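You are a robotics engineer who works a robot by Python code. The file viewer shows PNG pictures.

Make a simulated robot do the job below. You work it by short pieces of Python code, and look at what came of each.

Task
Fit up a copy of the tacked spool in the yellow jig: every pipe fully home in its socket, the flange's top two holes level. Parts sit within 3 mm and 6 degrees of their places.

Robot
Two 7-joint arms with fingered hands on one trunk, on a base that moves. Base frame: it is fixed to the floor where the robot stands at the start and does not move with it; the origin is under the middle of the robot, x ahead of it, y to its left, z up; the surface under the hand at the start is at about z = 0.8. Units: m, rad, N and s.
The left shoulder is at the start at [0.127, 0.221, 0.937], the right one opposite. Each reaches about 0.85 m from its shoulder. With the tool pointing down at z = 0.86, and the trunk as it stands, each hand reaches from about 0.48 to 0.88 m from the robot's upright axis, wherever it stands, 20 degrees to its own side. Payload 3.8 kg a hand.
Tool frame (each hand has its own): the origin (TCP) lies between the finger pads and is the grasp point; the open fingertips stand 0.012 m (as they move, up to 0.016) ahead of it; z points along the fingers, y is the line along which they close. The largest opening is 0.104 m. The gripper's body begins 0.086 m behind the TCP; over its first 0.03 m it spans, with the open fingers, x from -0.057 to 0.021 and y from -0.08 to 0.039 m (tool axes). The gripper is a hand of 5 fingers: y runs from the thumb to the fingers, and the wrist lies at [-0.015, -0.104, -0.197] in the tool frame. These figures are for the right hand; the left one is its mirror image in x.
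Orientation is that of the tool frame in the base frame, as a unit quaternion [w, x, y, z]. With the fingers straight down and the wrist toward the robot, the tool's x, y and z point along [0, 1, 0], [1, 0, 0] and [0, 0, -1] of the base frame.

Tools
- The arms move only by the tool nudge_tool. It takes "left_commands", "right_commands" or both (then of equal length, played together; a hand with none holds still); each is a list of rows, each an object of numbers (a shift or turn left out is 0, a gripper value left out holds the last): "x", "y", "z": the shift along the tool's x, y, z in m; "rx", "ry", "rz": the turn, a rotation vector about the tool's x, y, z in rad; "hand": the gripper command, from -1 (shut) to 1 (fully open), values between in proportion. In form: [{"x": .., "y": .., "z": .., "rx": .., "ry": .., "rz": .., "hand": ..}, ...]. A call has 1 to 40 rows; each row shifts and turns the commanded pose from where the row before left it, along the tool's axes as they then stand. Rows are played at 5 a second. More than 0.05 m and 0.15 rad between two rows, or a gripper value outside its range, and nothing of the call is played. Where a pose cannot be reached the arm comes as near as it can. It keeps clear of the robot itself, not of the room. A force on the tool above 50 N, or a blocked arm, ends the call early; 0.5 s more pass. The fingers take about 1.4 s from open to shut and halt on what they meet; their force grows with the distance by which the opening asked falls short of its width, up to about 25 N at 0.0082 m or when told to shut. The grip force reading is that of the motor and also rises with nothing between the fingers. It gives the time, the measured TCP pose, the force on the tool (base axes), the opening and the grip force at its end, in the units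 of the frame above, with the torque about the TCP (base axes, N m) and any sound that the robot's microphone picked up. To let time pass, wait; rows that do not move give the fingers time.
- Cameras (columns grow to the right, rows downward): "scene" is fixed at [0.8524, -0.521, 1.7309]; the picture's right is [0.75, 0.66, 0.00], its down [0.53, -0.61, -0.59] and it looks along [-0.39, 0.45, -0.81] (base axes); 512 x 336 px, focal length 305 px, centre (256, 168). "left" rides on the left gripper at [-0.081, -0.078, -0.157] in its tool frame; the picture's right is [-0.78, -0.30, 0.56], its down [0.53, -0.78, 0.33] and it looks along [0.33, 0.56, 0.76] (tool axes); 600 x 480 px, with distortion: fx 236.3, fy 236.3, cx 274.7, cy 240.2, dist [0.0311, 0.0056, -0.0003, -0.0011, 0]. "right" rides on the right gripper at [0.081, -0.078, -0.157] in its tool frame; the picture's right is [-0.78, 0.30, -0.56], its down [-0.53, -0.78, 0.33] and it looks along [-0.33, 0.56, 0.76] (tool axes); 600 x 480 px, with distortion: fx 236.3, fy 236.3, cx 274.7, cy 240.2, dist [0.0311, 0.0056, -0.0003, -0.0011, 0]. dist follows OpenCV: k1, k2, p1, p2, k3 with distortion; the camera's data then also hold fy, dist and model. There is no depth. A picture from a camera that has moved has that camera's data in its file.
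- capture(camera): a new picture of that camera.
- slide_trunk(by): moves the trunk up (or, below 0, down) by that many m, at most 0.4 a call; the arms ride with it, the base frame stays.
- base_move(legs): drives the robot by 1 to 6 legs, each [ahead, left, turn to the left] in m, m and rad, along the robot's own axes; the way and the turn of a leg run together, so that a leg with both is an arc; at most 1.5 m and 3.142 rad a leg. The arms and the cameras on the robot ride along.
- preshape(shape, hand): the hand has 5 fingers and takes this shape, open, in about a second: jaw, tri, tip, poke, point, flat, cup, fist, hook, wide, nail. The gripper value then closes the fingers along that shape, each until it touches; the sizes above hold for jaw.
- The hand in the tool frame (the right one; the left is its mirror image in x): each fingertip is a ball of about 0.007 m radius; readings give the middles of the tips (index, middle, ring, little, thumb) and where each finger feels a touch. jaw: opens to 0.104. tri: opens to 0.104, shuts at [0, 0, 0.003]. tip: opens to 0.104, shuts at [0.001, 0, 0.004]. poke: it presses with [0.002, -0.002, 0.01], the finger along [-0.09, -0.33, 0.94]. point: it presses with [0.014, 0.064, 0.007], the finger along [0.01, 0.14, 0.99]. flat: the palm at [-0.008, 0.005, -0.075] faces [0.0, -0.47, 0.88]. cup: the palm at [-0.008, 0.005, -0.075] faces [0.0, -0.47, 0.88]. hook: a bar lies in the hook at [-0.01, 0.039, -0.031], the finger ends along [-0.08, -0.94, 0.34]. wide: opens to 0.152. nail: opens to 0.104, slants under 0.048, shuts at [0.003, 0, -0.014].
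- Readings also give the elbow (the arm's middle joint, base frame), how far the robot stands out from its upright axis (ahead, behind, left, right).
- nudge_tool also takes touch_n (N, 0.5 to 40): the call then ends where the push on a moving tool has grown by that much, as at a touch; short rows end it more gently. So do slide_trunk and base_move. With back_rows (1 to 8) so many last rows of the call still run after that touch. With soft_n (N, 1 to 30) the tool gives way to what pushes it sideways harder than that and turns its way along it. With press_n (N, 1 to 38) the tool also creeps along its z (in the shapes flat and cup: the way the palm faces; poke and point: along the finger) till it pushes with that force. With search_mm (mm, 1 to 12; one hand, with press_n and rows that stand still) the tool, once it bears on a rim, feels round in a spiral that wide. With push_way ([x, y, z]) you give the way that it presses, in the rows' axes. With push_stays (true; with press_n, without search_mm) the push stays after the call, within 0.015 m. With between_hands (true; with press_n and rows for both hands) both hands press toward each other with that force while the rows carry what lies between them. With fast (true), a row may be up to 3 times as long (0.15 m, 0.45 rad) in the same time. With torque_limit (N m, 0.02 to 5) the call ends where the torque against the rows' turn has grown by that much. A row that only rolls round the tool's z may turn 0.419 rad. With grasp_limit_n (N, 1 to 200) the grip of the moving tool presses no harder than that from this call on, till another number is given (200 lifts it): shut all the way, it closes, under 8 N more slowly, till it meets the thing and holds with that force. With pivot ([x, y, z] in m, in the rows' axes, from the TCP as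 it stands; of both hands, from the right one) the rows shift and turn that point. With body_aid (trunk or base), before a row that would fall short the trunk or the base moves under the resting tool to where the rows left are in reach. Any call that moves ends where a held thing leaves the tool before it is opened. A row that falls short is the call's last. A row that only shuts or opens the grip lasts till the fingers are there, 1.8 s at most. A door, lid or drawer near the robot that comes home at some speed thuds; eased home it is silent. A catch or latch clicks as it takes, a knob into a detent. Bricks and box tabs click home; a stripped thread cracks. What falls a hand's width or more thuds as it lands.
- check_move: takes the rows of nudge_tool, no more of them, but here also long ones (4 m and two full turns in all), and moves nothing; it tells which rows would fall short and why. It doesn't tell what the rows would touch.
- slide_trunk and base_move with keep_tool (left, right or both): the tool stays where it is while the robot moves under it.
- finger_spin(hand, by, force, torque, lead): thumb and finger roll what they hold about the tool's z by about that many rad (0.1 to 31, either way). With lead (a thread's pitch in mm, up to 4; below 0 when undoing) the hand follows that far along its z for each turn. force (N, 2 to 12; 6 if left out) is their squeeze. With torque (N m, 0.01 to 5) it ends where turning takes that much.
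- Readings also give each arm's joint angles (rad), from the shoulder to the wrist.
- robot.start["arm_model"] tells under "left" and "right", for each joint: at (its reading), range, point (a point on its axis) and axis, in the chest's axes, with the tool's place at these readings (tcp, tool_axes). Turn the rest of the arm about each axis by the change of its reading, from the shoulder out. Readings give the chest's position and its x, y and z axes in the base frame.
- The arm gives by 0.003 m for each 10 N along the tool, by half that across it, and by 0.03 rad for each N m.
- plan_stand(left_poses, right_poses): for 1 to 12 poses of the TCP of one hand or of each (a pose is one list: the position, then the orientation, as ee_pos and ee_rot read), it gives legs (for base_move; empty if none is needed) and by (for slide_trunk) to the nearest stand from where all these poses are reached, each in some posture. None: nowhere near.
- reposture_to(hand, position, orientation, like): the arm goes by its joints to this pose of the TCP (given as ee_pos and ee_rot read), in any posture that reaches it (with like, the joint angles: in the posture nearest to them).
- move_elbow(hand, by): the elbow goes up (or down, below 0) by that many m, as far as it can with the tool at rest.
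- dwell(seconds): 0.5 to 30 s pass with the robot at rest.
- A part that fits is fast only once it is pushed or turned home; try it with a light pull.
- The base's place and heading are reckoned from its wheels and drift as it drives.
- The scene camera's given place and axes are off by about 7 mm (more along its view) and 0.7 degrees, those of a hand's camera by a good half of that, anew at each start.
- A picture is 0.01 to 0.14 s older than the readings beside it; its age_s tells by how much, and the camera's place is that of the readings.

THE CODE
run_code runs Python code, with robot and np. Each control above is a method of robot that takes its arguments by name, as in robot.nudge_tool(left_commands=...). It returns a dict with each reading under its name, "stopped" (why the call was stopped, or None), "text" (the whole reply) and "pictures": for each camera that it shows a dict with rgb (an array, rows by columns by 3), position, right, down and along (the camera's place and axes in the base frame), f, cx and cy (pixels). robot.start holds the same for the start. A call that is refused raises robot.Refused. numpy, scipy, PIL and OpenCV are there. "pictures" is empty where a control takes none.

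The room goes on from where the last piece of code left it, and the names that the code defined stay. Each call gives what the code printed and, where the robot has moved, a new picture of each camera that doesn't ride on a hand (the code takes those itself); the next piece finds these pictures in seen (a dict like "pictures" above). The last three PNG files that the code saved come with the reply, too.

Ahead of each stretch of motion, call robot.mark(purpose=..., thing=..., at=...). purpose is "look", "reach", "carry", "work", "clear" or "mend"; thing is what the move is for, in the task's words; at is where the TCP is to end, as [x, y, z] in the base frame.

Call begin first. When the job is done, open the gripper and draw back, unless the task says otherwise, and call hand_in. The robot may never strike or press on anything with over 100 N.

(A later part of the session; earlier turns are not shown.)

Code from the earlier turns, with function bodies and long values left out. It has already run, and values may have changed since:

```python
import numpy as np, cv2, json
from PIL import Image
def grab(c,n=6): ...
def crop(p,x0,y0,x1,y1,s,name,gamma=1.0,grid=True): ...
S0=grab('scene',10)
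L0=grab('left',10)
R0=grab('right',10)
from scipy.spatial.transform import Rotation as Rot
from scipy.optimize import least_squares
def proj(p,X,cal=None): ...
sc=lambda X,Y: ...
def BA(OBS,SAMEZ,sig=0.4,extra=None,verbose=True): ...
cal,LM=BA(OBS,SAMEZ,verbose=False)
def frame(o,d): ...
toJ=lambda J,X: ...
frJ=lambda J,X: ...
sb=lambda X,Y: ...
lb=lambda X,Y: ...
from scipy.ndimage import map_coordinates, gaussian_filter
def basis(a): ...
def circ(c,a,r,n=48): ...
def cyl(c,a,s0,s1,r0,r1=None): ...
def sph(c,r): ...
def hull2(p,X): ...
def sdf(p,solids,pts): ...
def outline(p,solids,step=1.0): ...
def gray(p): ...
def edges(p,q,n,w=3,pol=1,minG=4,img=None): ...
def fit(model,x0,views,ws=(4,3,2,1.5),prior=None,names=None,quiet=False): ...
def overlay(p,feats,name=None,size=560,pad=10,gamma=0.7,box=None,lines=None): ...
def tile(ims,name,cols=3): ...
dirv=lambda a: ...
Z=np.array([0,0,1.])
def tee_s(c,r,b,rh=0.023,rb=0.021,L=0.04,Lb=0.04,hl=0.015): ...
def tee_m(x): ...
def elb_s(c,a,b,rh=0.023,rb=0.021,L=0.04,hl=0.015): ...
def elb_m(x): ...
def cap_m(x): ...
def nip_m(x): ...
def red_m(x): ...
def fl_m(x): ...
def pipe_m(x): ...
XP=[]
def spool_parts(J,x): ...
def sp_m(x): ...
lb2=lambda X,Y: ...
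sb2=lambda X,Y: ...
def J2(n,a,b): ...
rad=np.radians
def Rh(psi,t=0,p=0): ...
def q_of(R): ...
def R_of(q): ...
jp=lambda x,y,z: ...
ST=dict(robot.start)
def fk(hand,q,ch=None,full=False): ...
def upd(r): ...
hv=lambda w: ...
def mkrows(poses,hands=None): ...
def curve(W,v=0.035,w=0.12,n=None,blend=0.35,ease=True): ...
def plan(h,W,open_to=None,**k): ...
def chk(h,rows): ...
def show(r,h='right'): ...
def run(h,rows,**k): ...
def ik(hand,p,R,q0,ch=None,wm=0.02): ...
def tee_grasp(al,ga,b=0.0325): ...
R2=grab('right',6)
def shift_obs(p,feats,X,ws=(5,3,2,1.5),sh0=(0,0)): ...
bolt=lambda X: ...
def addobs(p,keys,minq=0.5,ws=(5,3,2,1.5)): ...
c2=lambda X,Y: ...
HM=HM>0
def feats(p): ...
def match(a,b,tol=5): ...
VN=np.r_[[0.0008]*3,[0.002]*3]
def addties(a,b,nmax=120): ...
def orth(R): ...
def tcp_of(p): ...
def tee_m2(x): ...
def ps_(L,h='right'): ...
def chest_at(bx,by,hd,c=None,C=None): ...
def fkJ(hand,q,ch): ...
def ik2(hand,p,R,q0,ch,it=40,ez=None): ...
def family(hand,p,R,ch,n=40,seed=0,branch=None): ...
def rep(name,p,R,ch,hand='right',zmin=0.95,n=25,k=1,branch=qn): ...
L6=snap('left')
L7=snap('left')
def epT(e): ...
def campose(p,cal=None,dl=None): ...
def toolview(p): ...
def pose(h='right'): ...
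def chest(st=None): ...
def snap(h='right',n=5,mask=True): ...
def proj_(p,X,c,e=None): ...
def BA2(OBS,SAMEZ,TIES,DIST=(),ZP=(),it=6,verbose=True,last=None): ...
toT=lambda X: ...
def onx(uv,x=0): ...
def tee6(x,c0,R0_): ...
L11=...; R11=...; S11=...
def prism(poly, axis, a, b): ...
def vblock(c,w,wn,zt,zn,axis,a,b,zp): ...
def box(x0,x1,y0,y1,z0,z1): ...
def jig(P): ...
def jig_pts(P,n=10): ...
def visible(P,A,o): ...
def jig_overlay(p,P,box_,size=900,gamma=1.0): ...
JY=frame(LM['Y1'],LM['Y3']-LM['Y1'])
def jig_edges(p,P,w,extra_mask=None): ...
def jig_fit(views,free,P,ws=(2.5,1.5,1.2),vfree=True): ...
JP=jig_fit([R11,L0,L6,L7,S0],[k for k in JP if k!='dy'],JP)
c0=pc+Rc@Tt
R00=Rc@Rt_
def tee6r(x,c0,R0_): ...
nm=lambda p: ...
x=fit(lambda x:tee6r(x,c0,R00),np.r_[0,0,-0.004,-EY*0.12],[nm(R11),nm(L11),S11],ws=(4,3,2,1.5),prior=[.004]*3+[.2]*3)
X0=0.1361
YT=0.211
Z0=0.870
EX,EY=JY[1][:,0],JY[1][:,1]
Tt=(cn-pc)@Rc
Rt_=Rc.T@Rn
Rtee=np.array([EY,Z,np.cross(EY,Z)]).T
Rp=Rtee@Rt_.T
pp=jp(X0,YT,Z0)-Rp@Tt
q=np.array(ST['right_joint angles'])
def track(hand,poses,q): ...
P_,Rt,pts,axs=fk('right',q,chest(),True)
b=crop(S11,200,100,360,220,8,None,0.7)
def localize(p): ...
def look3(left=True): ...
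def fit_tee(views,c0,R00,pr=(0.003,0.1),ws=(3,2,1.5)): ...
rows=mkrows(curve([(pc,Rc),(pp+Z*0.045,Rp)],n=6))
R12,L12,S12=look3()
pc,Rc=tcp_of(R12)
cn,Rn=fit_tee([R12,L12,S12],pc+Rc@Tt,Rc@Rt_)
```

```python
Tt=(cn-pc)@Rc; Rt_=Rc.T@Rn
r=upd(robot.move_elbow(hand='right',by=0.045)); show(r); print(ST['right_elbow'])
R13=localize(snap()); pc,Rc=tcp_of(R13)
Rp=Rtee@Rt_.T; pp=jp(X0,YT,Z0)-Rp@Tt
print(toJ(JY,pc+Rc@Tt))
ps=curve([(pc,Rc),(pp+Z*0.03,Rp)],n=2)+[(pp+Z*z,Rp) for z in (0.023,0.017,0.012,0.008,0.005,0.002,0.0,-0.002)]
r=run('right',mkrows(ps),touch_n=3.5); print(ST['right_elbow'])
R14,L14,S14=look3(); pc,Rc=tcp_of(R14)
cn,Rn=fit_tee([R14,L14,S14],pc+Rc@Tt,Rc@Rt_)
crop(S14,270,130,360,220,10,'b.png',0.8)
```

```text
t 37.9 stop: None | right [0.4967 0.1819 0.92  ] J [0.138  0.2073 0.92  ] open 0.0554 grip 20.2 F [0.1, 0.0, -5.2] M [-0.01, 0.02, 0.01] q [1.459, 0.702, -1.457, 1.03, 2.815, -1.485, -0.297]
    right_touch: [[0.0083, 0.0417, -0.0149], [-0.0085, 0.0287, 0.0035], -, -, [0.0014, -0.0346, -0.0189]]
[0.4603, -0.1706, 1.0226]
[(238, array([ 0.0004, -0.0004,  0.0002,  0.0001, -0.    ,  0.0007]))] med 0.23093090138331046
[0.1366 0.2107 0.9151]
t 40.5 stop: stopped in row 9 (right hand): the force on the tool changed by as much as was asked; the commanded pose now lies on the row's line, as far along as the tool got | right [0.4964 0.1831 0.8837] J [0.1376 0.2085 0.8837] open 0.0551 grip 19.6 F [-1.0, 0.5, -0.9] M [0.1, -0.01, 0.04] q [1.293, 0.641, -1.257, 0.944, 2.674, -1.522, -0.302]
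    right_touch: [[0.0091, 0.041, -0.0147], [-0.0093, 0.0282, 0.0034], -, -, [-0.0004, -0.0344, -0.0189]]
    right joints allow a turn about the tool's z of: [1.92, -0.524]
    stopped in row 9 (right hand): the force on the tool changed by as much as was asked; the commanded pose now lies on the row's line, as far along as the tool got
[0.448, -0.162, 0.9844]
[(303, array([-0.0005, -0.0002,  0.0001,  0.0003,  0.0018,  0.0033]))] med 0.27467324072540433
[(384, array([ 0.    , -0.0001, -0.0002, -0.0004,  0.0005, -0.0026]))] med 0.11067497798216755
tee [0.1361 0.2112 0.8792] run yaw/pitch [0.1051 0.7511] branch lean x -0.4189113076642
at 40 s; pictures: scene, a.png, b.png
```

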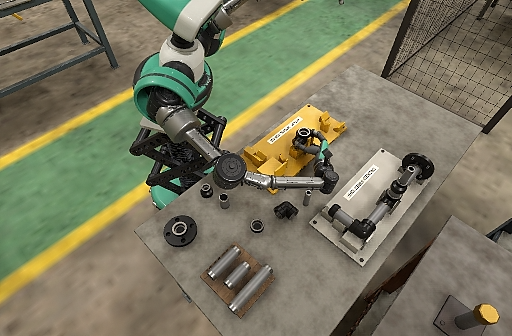

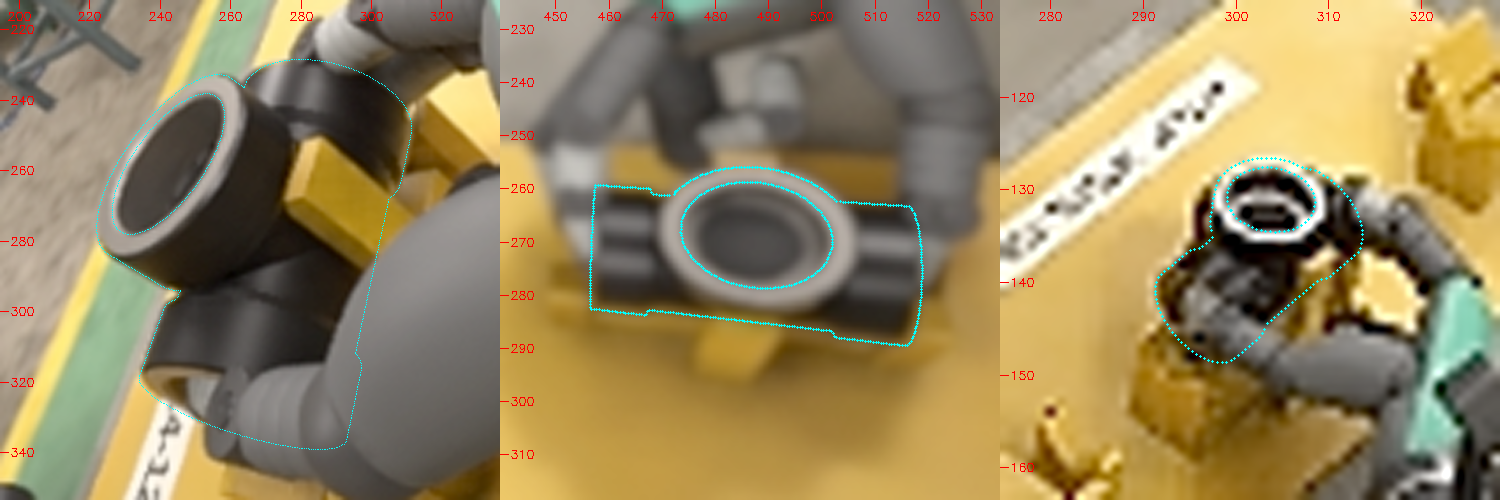

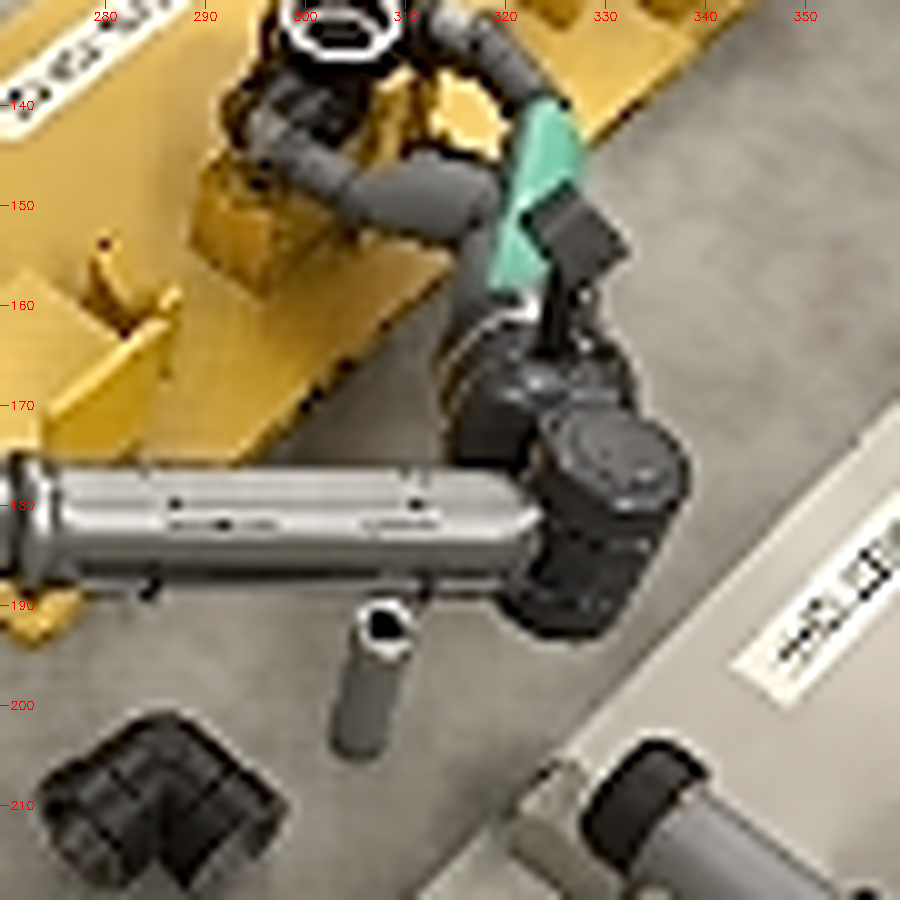

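```python
p0,Ra=pose()
ps=[(p0,Ra),(p0-EY*0.0013+Z*0.0008,Ra)]+[(p0-EY*0.0013-Z*z,Ra) for z in (0.001,0.003,0.005,0.007,0.0085,0.010,0.0115)]
r=run('right',mkrows(ps),touch_n=6); print(ST['right_elbow'])
R14,L14,S14=look3(); pc,Rc=tcp_of(R14)
cn,Rn=fit_tee([R14,L14,S14],pc+Rc@Tt,Rc@Rt_)
crop(S14,270,130,360,220,10,'b.png',0.8)
```

```text
t 42.7 stop: stopped in row 8 (right hand): the force on the tool changed by as much as was asked; the commanded pose now lies on the row's line, as far along as the tool got | right [0.497  0.1829 0.8767] J [0.1382 0.2083 0.8767] open 0.0551 grip 20.1 F [-0.1, 0.1, 0.4] M [0.05, -0.07, 0.03] q [1.19, 0.593, -1.049, 0.918, 2.506, -1.571, -0.257]
    right_touch: [[0.0083, 0.0414, -0.0153], [-0.0115, 0.0446, -0.0119], -, -, [0.0012, -0.035, -0.0187]]
    right joints allow a turn about the tool's z of: [1.92, -0.524]
    stopped in row 8 (right hand): the force on the tool changed by as much as was asked; the commanded pose now lies on the row's line, as far along as the tool got
[0.4388, -0.1567, 0.9636]
[(292, array([-0.0006, -0.0008,  0.001 , -0.0007,  0.0038,  0.0004]))] med 0.25935073663729413
[(400, array([-0.    , -0.0002, -0.0002, -0.0004,  0.0005, -0.0027]))] med 0.11731847947648621
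tee [0.1374 0.2101 0.8712] run yaw/pitch [ 2.2598 -1.1185] branch lean x -2.085109120312732
at 43 s; pictures: scene, a.png, b.png
```

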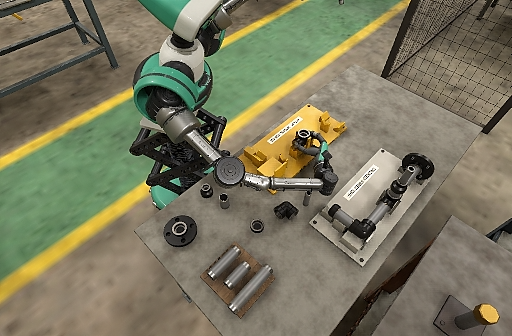

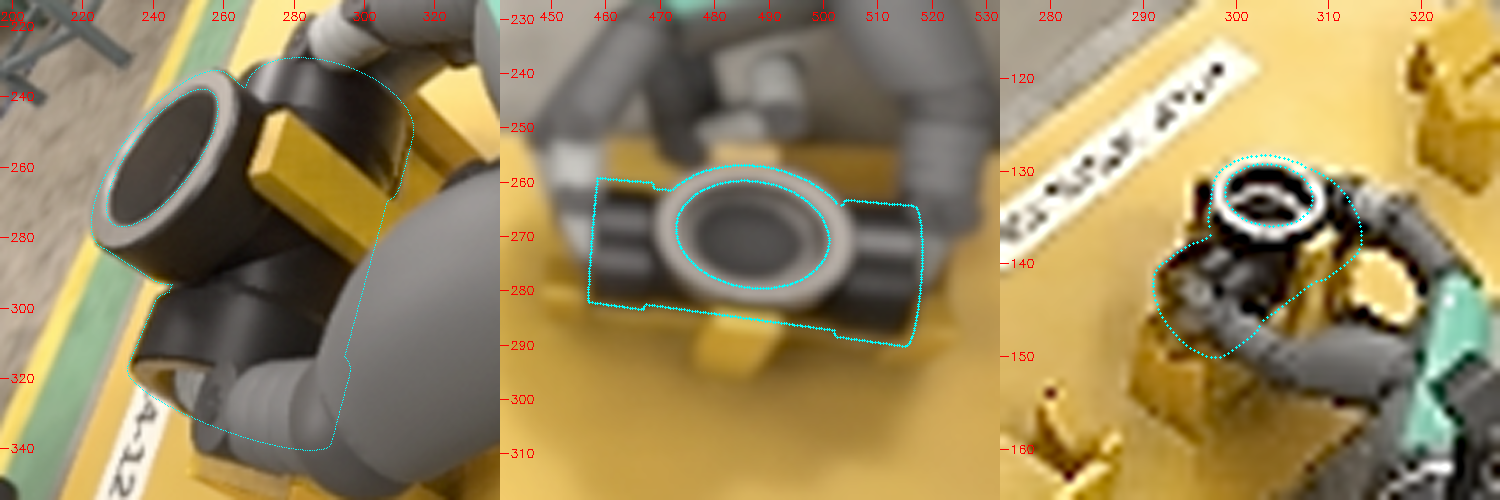

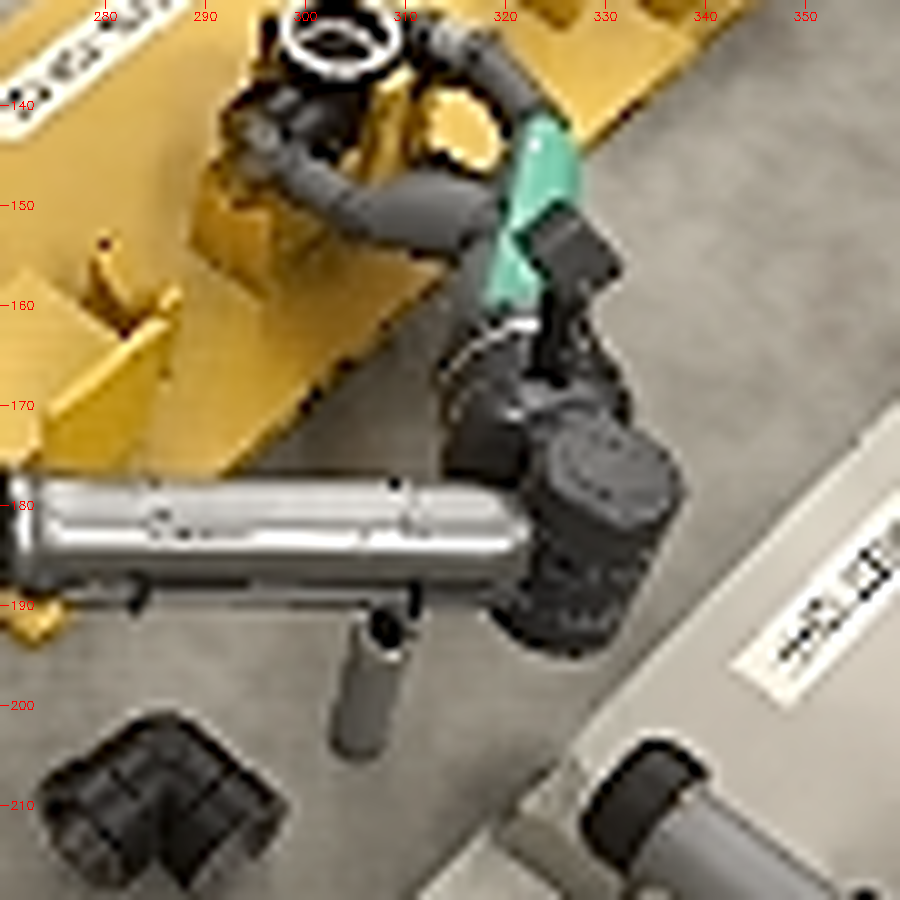

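```python
p0,Ra=pose()
robot.mark(purpose='clear',thing='tee',at=(p0+Z*0.09).tolist())
ps=[(p0,Ra),(p0+Z*0.0005-EX*0.0005,Ra),(p0+Z*0.0015-EX*0.0005,Ra),(p0+Z*0.002,Ra),(p0+Z*0.002,Ra)]
hs=[hv(0.075),hv(0.09),hv(0.098),hv(0.098)]
ps2=curve([ps[-1],(p0+Z*0.03+EX*0.012,Ra),(p0+Z*0.10+EX*0.03-EY*0.01,Ra@Rot.from_euler('y',rad(-18)).as_matrix())],v=0.03)
r=run('right',mkrows(ps,hs)+mkrows(ps2)); print(ST['right_elbow'])
R15,L15,S15=look3()
cn,Rn=fit_tee([R15,L15,S15],jp(X0,YT,Z0),Rtee)
crop(S15,270,130,360,220,10,'b.png',0.8); crop(R15,160,200,460,480,4,'c.png',0.8)
```

```text
t 46.8 stop: None | right [0.5261 0.1695 0.9768] J [0.1682 0.1969 0.9768] open 0.0952 grip 0.0 F [-1.0, 0.1, 1.1] M [0.01, 0.01, -0.05] q [1.421, 0.723, -1.04, 1.105, 2.361, -1.552, -0.145]
    right joints allow a turn about the tool's z of: [1.92, -0.698]
[0.458, -0.1782, 1.0269]
[(401, array([ 0.0008,  0.0009,  0.0012,  0.0006, -0.0003,  0.0009]))] med 0.1638252643567793
[(476, array([ 0.0001, -0.0001, -0.0001, -0.0004,  0.0005, -0.0015]))] med 0.11666747961865609
tee [0.1371 0.2107 0.8708] run yaw/pitch [ 2.3679 -0.2249] branch lean x -0.45534632164808037
at 47 s; pictures: scene, a.png, b.png, c.png
```

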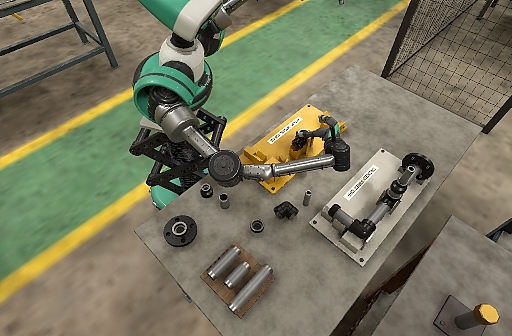

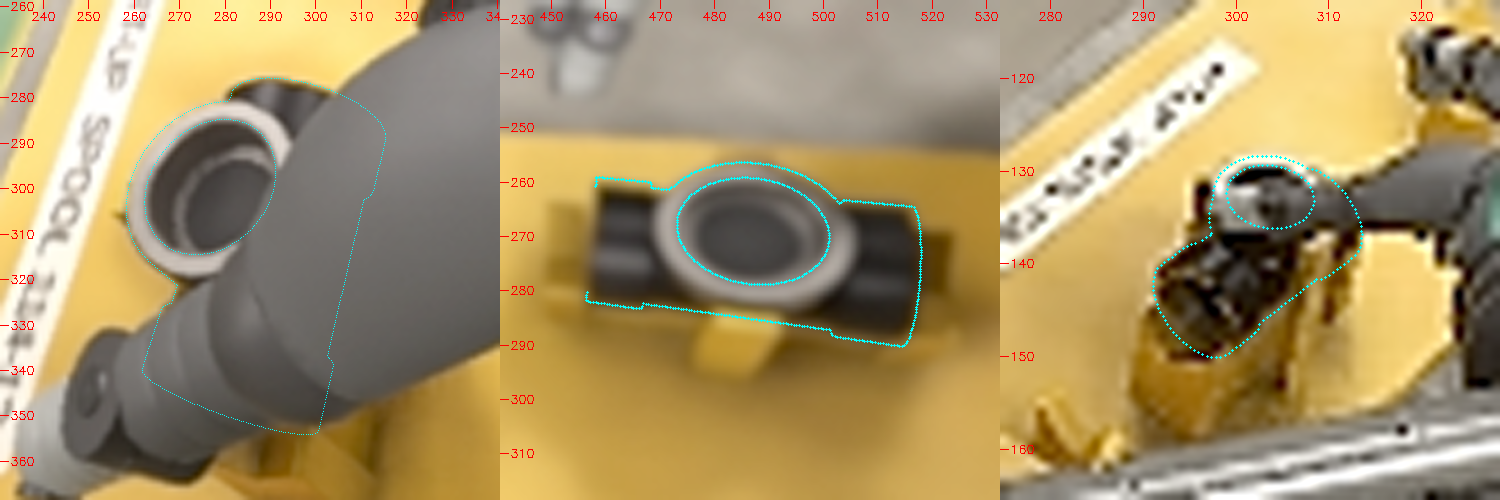

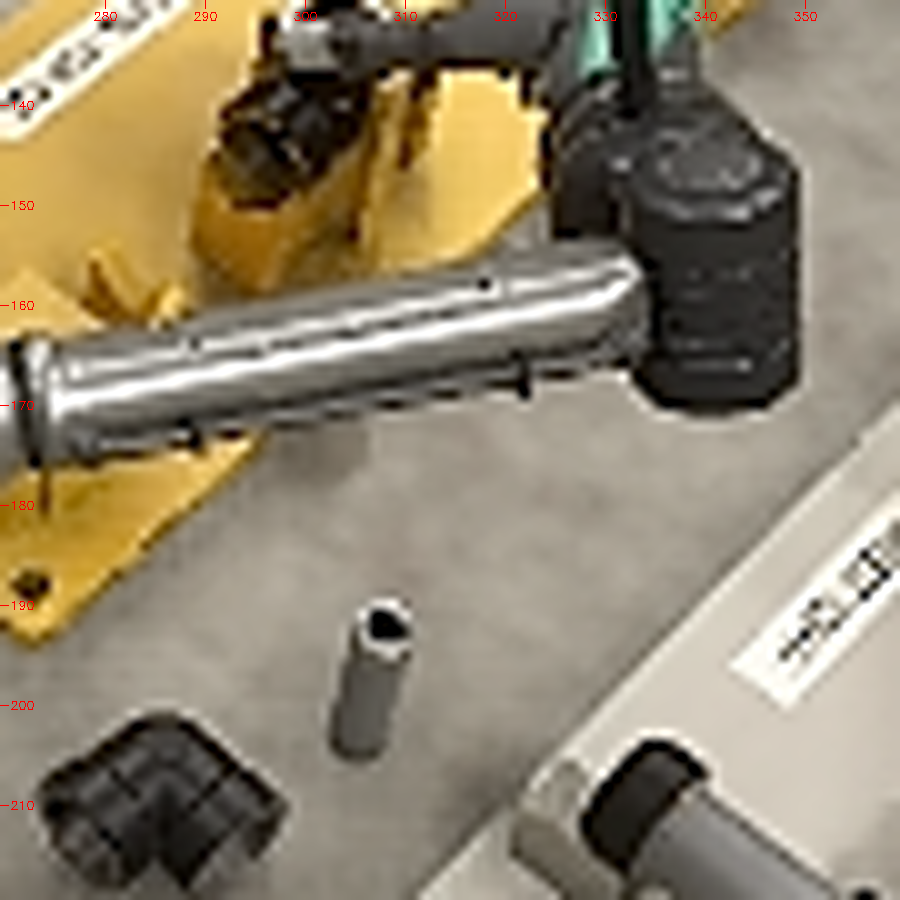

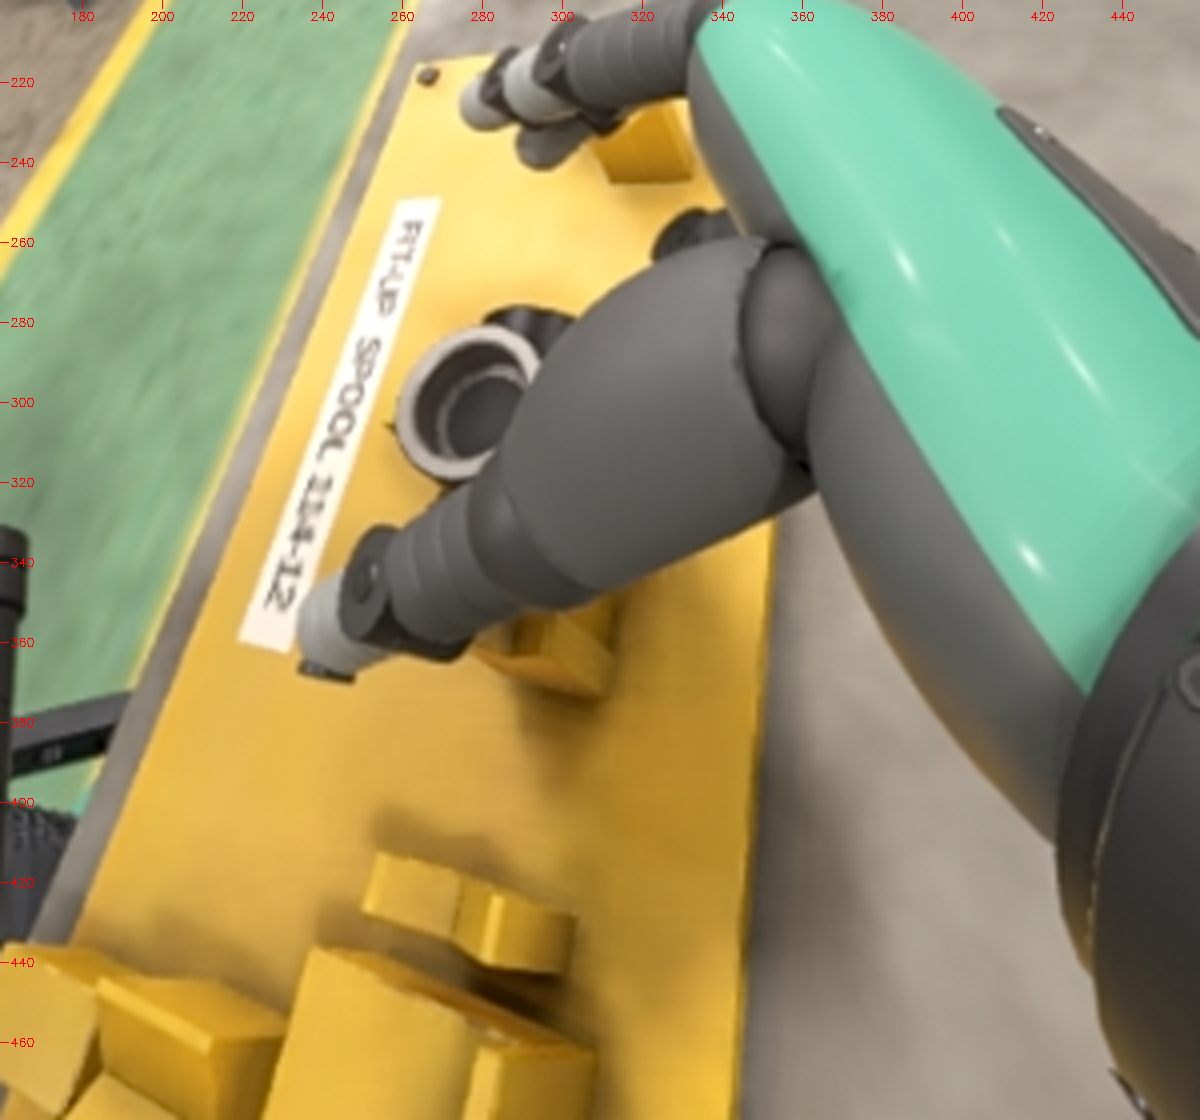

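```python
TEE=(cn.copy(),Rn.copy())
def pipe_m(x): return [([cyl(x[:3],dirv(x[3]),-x[4]/2,x[4]/2,0.0165)],0)]
XP=[fit(pipe_m,x,[S0,R0,R2],ws=(2,1.5,1),prior=[.005,.005,.005,.1,.01]) for x in XP]
xb=XP[0]; ab=dirv(xb[3]); Rg=Rh(np.degrees(xb[3])-90)
pg=xb[:3]+ab*0.008+Z*0.0005
pre=pg+Z*0.05
p0,Ra=pose()
Rm=Ra@Rot.from_rotvec(0.6*Rot.from_matrix(Ra.T@Rg).as_rotvec()).as_matrix()
rows=plan('right',[(np.array([0.60,-0.14,0.98]),Rm),(pre,Rg)],open_to=0.045,blend=0.5,v=0.04,w=0.13)
c=chk('right',rows+mkrows([(pre,Rg),(pg,Rg)]))
if 'every row' in c['text']:
    robot.mark(purpose='reach',thing='pipe between elbow and tee',at=pg.tolist())
    r=run('right',rows); print(ST['right_elbow'],ST['right_fingertips'])
    R16=snap(); S16=grab('scene',6); L16=localize(snap('left'))
    overlay(R16,sum([pipe_m(x) for x in XP],[]),'b.png',size=1100,pad=30)
    cn,Rn=fit_tee([L16,S16],*TEE)
```

```text
[ 0.5821 -0.3367  0.8332  1.5362  0.1112] med res 0.2 315
[ 0.6406 -0.3373  0.8274  1.5327  0.0796] med res 0.11 198
[ 0.694  -0.341   0.822   1.5555  0.1591] med res 0.31 339
CHECK 17 every row is in reach
right fingertips at the last pose, as now bent (base frame): [[0.638, -0.325, 0.827], [0.637, -0.343, 0.827], [0.573, -0.357, 0.887], [0.572, -0.367, 0.893], [0.524, -0.33, 0.829]]
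t 51.0 stop: None | right [ 0.5842 -0.3284  0.88  ] J [ 0.2596 -0.296   0.88  ] open 0.0458 grip 0.0 F [0.6, 0.5, -0.2] M [0.0, -0.02, 0.05] q [1.227, 2.297, -1.365, 2.115, 1.363, -0.649, 0.674]
    right joints allow a turn about the tool's z of: [1.92, -2.618]
[0.1787, -0.4304, 1.1931] [[0.0092, 0.0293, 0.0042], [-0.0083, 0.029, 0.0045], [-0.0251, -0.0074, -0.0544], [-0.0361, -0.0078, -0.0614], [0.0, -0.0309, 0.0027]]
[(470, array([ 0.    , -0.0004, -0.0002,  0.0005,  0.0007, -0.0015]))] med 0.10477035180423017
tee [0.1385 0.211  0.8711] run yaw/pitch [0.3689 0.2727] branch lean x -2.9914141804584253
at 51 s; pictures: scene, b.png, a.png
```

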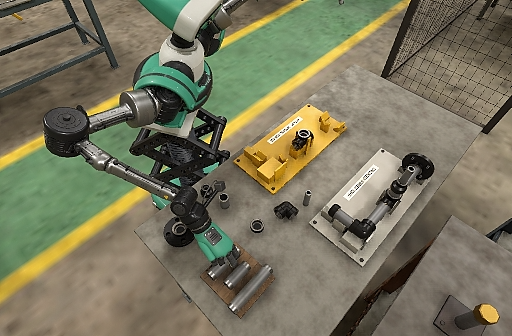

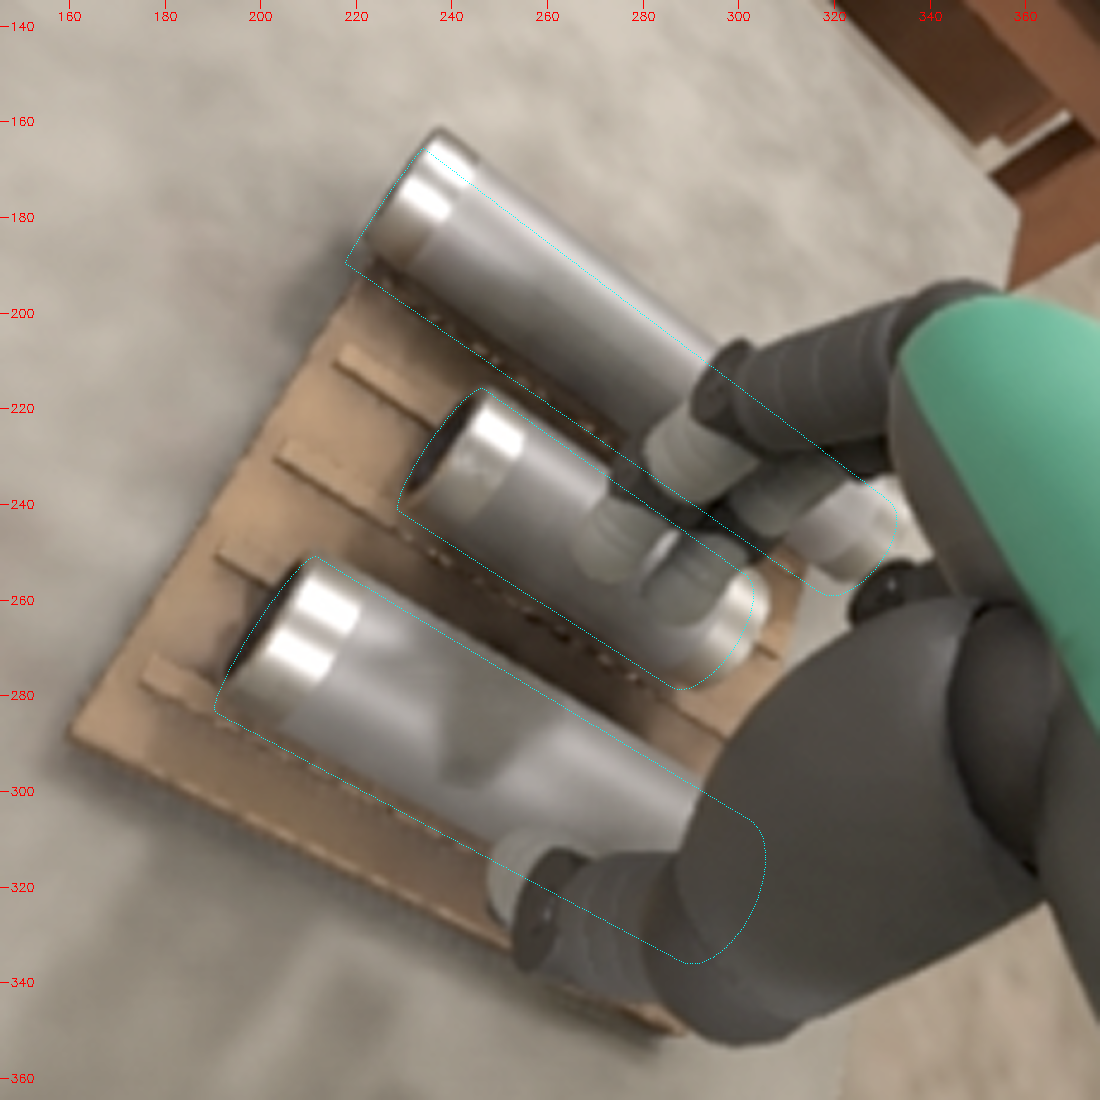

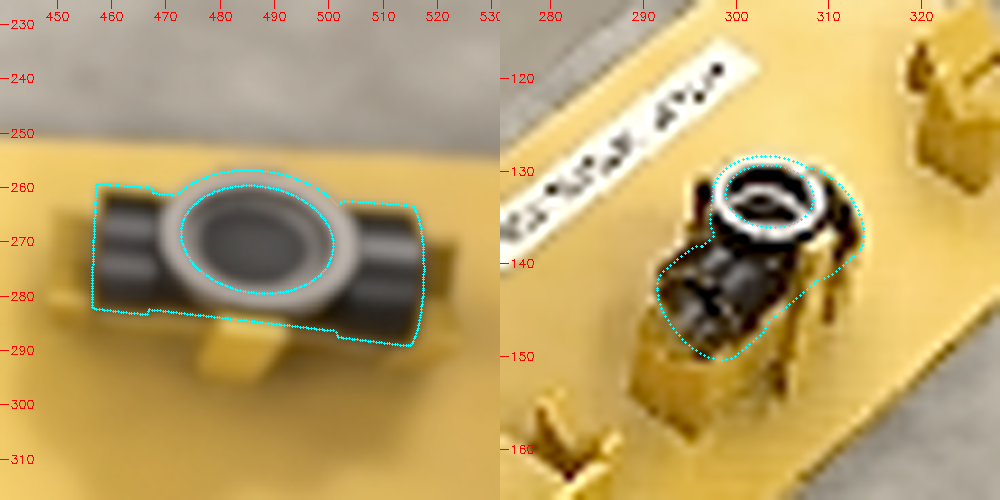

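```python
def pipes_m(x): return [([cyl([x[2+4*i],x[3+4*i],x[0]],dirv(x[4+4*i]),-x[5+4*i]/2,x[5+4*i]/2,x[1])],0) for i in range(3)]
for p in (R0,R2): p['mask']=HM
x0=[0.8305,0.0165, 0.5835,-0.336,1.535,0.111, 0.6395,-0.338,1.533,0.08, 0.6945,-0.341,1.535,0.159]
xp=fit(pipes_m,x0,[S0,R0,R2,R16,R16,L0,L6],ws=(3,2,1.5,1),prior=[.003,.001]+[.003,.003,.05,.005]*3)
tile([overlay(p,pipes_m(xp),size=700,pad=10) for p in (R16,R2)],'a.png')
print(tcp_of(R16)[0],pose()[0])
```

```text
[ 0.83    0.0165  0.5859 -0.3371  1.5442  0.1131  0.6401 -0.3381  1.5413  0.0824  0.6952 -0.3406  1.5415  0.156 ] med res 0.26 2432
[ 0.5841 -0.3288  0.8804] [ 0.5842 -0.3284  0.88  ]
at 51 s; pictures: a.png
```

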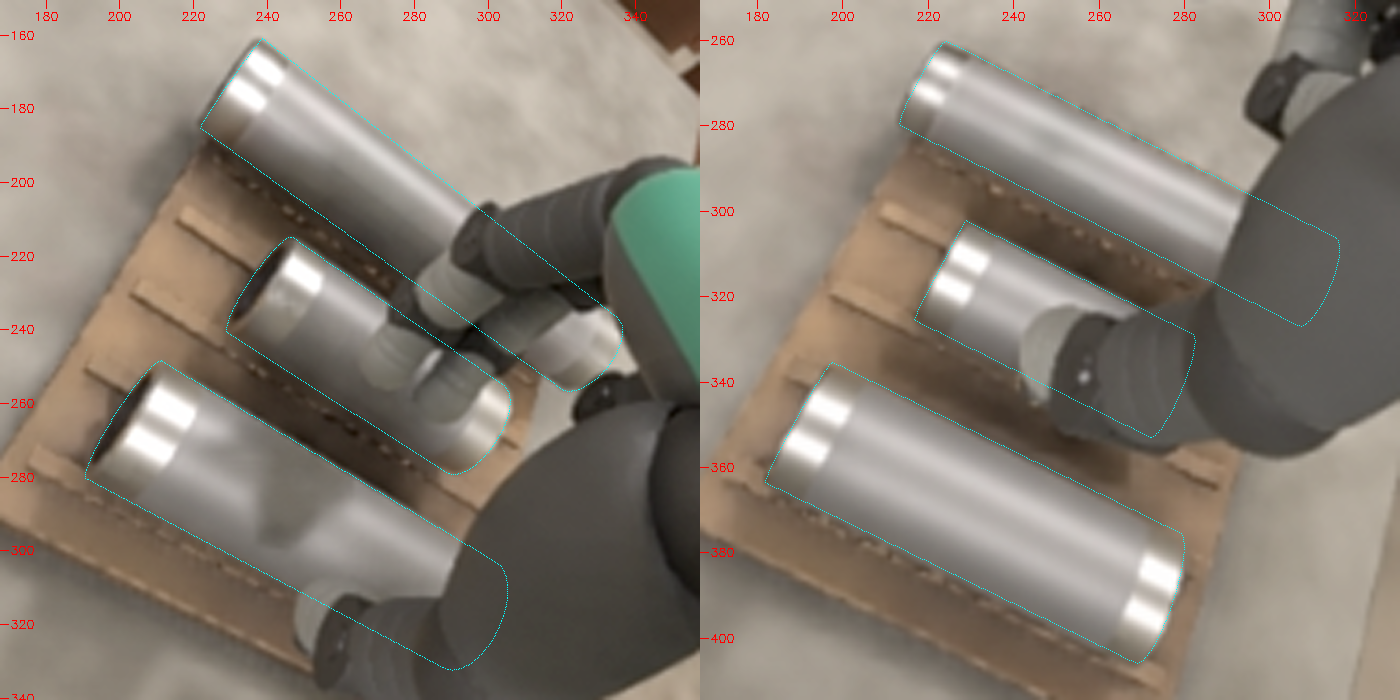

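```python
PR=0.0166
PIPES={k:(np.array([xp[2+4*i],xp[3+4*i],xp[0]]),dirv(xp[4+4*i]),xp[5+4*i]) for i,k in enumerate('BAC')}
cB,aB,LB=PIPES['B']; Rg=Rh(np.degrees(np.arctan2(aB[1],aB[0]))-90); pg=cB+aB*0.008+Z*0.002
pc,Rc=tcp_of(R16); off=-Rg[:,1]*0.0028
ps=curve([(pc,Rc),(pg+off+Z*0.025,Rg),(pg+off,Rg)],v=0.018)
r=run('right',mkrows(ps))
R17=snap(); 
if abs(r['right_ft_force'][2])<2.5:
    r=run('right',mkrows([(pg+off,Rg),(pg+off*0.3,Rg)],[hv(0.038)])+[{'hand':-1}],grasp_limit_n=13); print(ST['right_fingertips'])
R18=snap(n=2)
tile([overlay(p,pipes_m(xp)[:2],size=700,pad=10) for p in (R17,R18)],'a.png')
```

```text
t 52.5 stop: None | right [ 0.582  -0.3284  0.8346] J [ 0.2574 -0.2962  0.8346] open 0.0449 grip 0.1 F [-4.4, 1.4, 6.9] M [-0.07, -0.27, 0.0] q [1.239, 2.234, -1.501, 2.1, 1.166, -0.56, 0.812]
    right_touch: [-, [-0.0077, 0.047, -0.0025], -, -, -]
    right joints allow a turn about the tool's z of: [2.269, -0.175]
at 52 s; pictures: scene, a.png
```

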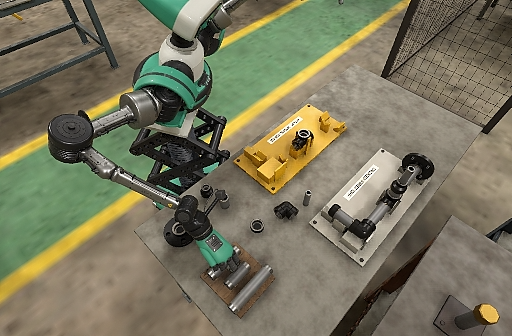

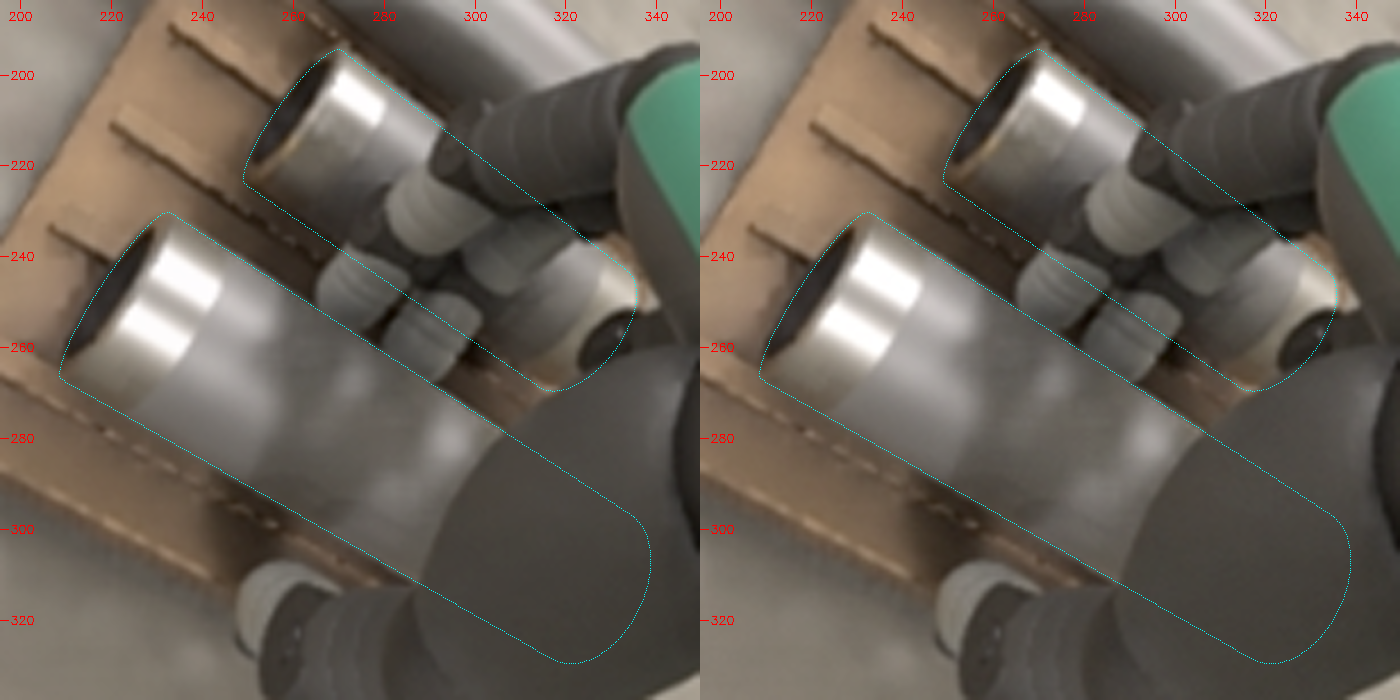

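```python
r=run('right',[{'hand':hv(0.037)},{'y':0.001,'hand':-1},{}],grasp_limit_n=14); print(ST['right_fingertips'])
R18=snap(n=2)
tile([overlay(p,pipes_m(xp)[:2],size=700,pad=10) for p in (R18,)],'a.png')
```

```text
t 54.2 stop: None | right [ 0.5842 -0.3283  0.8347] J [ 0.2596 -0.2959  0.8347] open 0.0325 grip 13.8 F [-0.6, -0.5, 5.1] M [-0.05, -0.15, 0.02] q [1.237, 2.227, -1.499, 2.091, 1.175, -0.555, 0.803]
    right_touch: [[0.0087, 0.0189, 0.0037], [-0.0091, 0.0183, 0.003], -, -, [0.0, -0.0144, 0.0041]]
    right joints allow a turn about the tool's z of: [2.269, -0.175]
[[0.0079, 0.0225, 0.0032], [-0.0086, 0.0235, 0.0028], [-0.0253, -0.0079, -0.0631], [-0.0357, -0.0076, -0.0677], [0.0004, -0.0204, 0.0022]]
at 54 s; pictures: scene, a.png
```

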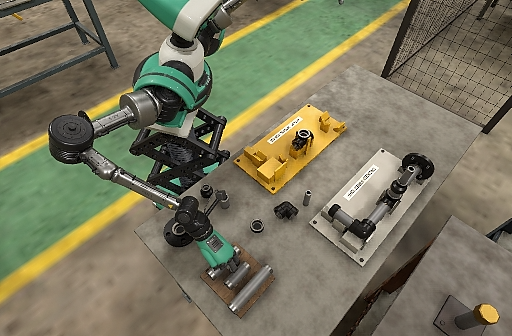

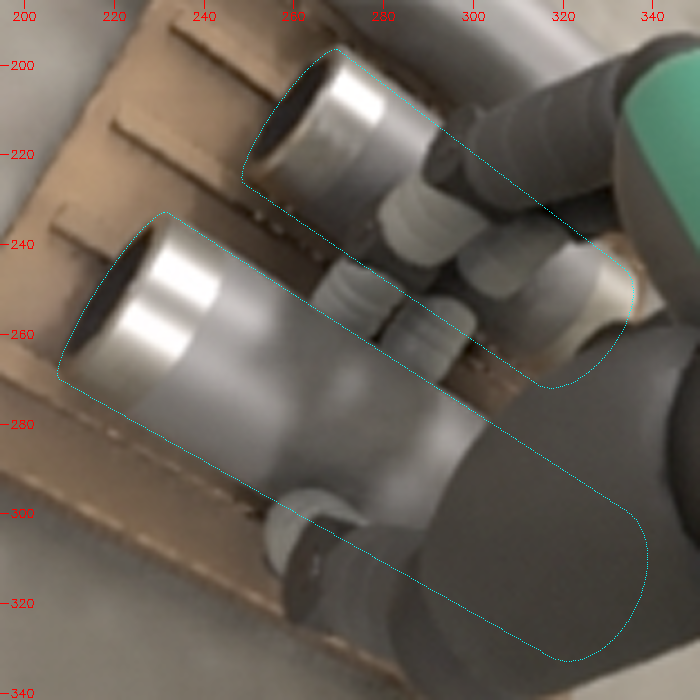

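```python
robot.mark(purpose='carry',thing='pipe between elbow and tee',at=jp(X0,0.137,Z0).tolist())
p0,Ra=pose()
r=run('right',plan('right',[(p0+Z*0.06,Ra)],n=4)+[{}]); print(ST['right_fingertips'])
R19=snap()
def pipe6(x,c0,a0,L):
    a,u,v=basis(a0); a=a+u*x[3]+v*x[4]; return [([cyl(c0+x[:3],a,-L/2,L/2,PR)],0)]
def fit_pipe(views,c0,a0,L,pr=(0.003,0.05),ws=(3,2,1.5),name='a.png',size=600):
    x=fit(lambda x:pipe6(x,c0,a0,L),np.zeros(5),views,ws=ws,prior=[pr[0]]*3+[pr[1]]*2,quiet=True)
    a,u,v=basis(a0); a=a+u*x[3]+v*x[4]; a/=np.linalg.norm(a)
    tile([overlay(p,pipe6(x,c0,a0,L),size=size,pad=16) for p in views],name); return c0+x[:3],a
HM2=np.zeros((480,600),np.uint8)
cv2.fillPoly(HM2,[np.array([(262,250),(280,225),(300,200),(348,188),(415,222),(500,292),(600,285),(600,480),(432,480),(418,405),(360,335),(300,365),(252,345),(250,298),(270,290),(288,296),(298,275)])],1); HM2=HM2>0
Bt,Ba=fit_pipe([toolview(R19)|{'mask':HM2}],np.array([-0.008,0.002,0.0045]),np.array([1.,0,0]),LB,size=900); print(Bt,Ba)
```

```text
t 55.4 stop: stopped in row 4 (right hand): the held thing left the tool; the commanded pose is now the measured one | right [ 0.5849 -0.3286  0.8729] J [ 0.2603 -0.2961  0.8729] open 0.0087 grip 0.0 F [-0.1, -0.5, -1.2] M [0.0, 0.02, 0.02] q [1.218, 2.286, -1.379, 2.11, 1.346, -0.625, 0.689]
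    right joints allow a turn about the tool's z of: [1.92, -2.618]
    stopped in row 4 (right hand): the held thing left the tool; the commanded pose is now the measured one
[[0.0092, 0.0146, 0.0043], [-0.0083, 0.0135, 0.0043], [-0.0247, -0.0066, -0.0556], [-0.0353, -0.0083, -0.0618], [-0.0008, -0.0119, 0.0027]]
[-0.0062  0.0054  0.0099] [0.9874 0.0574 0.1472]
at 55 s; pictures: scene, a.png
```

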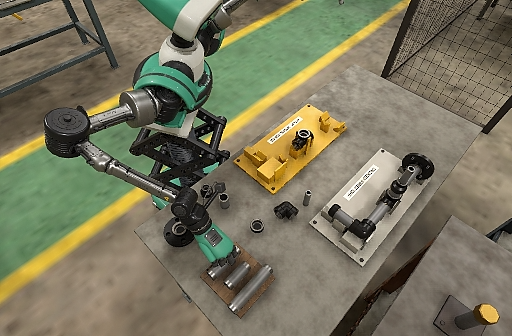

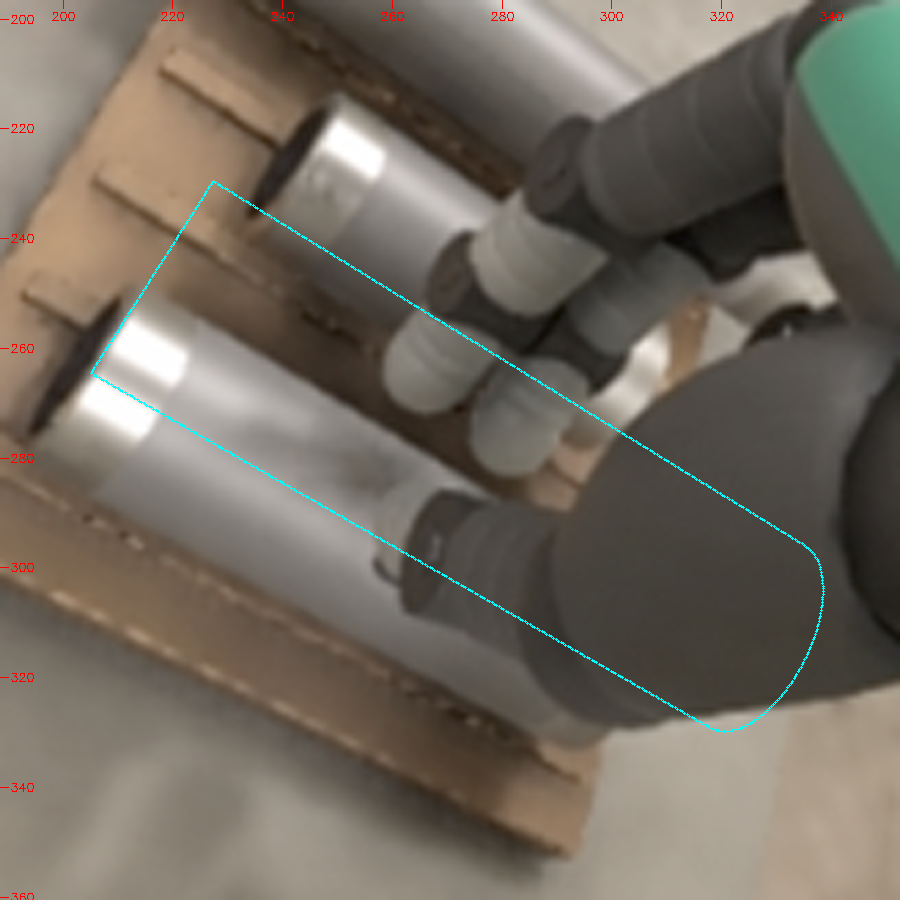

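```python
R19=snap(); S19=grab('scene',5)
xp2=fit(pipes_m,xp,[S19,R19,R19],ws=(2,1.5,1),prior=[.002,.0003]+[.003,.003,.05,.0005]*3)
x=fit(pipes_m,np.r_[xp[0],xp2[1:]],[R19],ws=(2,1.5,1),prior=[.0001,.0001]+[.003,.003,.05,.0005]*3)
cB=np.array([x[2],x[3],0.8298]); aB=dirv(x[4])
Rg=Rot.from_rotvec(-aB*rad(13)).as_matrix()@Rh(np.degrees(x[4])-90); print(Rg)
pg=cB+aB*0.006+Rg[:,2]*0.001   # tips about 4.5 mm past the axis
off=-Rg[:,1]*0.0035
pc,Rc=tcp_of(R19)
ps=curve([(pc,Rc),(pg+off-Rg[:,2]*0.036,Rg)],n=3)
ps2=curve([ps[-1],(pg+off,Rg)],n=5)
robot.mark(purpose='mend',thing='pipe between elbow and tee',at=pg.tolist())
r=run('right',mkrows(ps,[hv(0.045)]*3)+mkrows(ps2),touch_n=5); print(ST['right_fingertips'])
R20=snap(); pc,Rc=tcp_of(R20); print('axis in tool',(cB-pc)@Rc)
tile([overlay(p,pipes_m(x)[:2],size=700,pad=10) for p in (R19,R20)],'a.png')
```

```text
[ 0.8307  0.0165  0.5863 -0.3353  1.5459  0.1112  0.6416 -0.3375  1.5514  0.0807  0.6961 -0.3403  1.5428  0.1555] med res 0.18 1099
[ 0.8301  0.0166  0.5866 -0.3354  1.5465  0.1112  0.6421 -0.3376  1.5522  0.0807  0.6969 -0.3404  1.5452  0.1555] med res 0.12 430
[[ 0.0243  0.9741  0.2249]
 [ 0.9997 -0.0236 -0.0055]
 [ 0.      0.225  -0.9744]]
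t 58.1 stop: None | right [ 0.5823 -0.3294  0.8283] J [ 0.2578 -0.2971  0.8283] open 0.0418 grip 0.1 F [-0.6, -0.8, 2.6] M [-0.04, 0.04, -0.01] q [1.511, 2.316, -1.777, 2.197, 0.627, -0.483, 1.112]
    right_touch: [-, -, -, -, [0.0004, -0.0285, 0.0104]]
    right joints allow a turn about the tool's z of: [2.269, -5.585]
[[0.0096, 0.0299, 0.0044], [-0.0076, 0.0289, 0.0038], [-0.0247, -0.0066, -0.0556], [-0.0353, -0.0083, -0.0618], [-0.0001, -0.0304, 0.0028]]
axis in tool [-0.006   0.004  -0.0014]
at 58 s; pictures: scene, a.png
```

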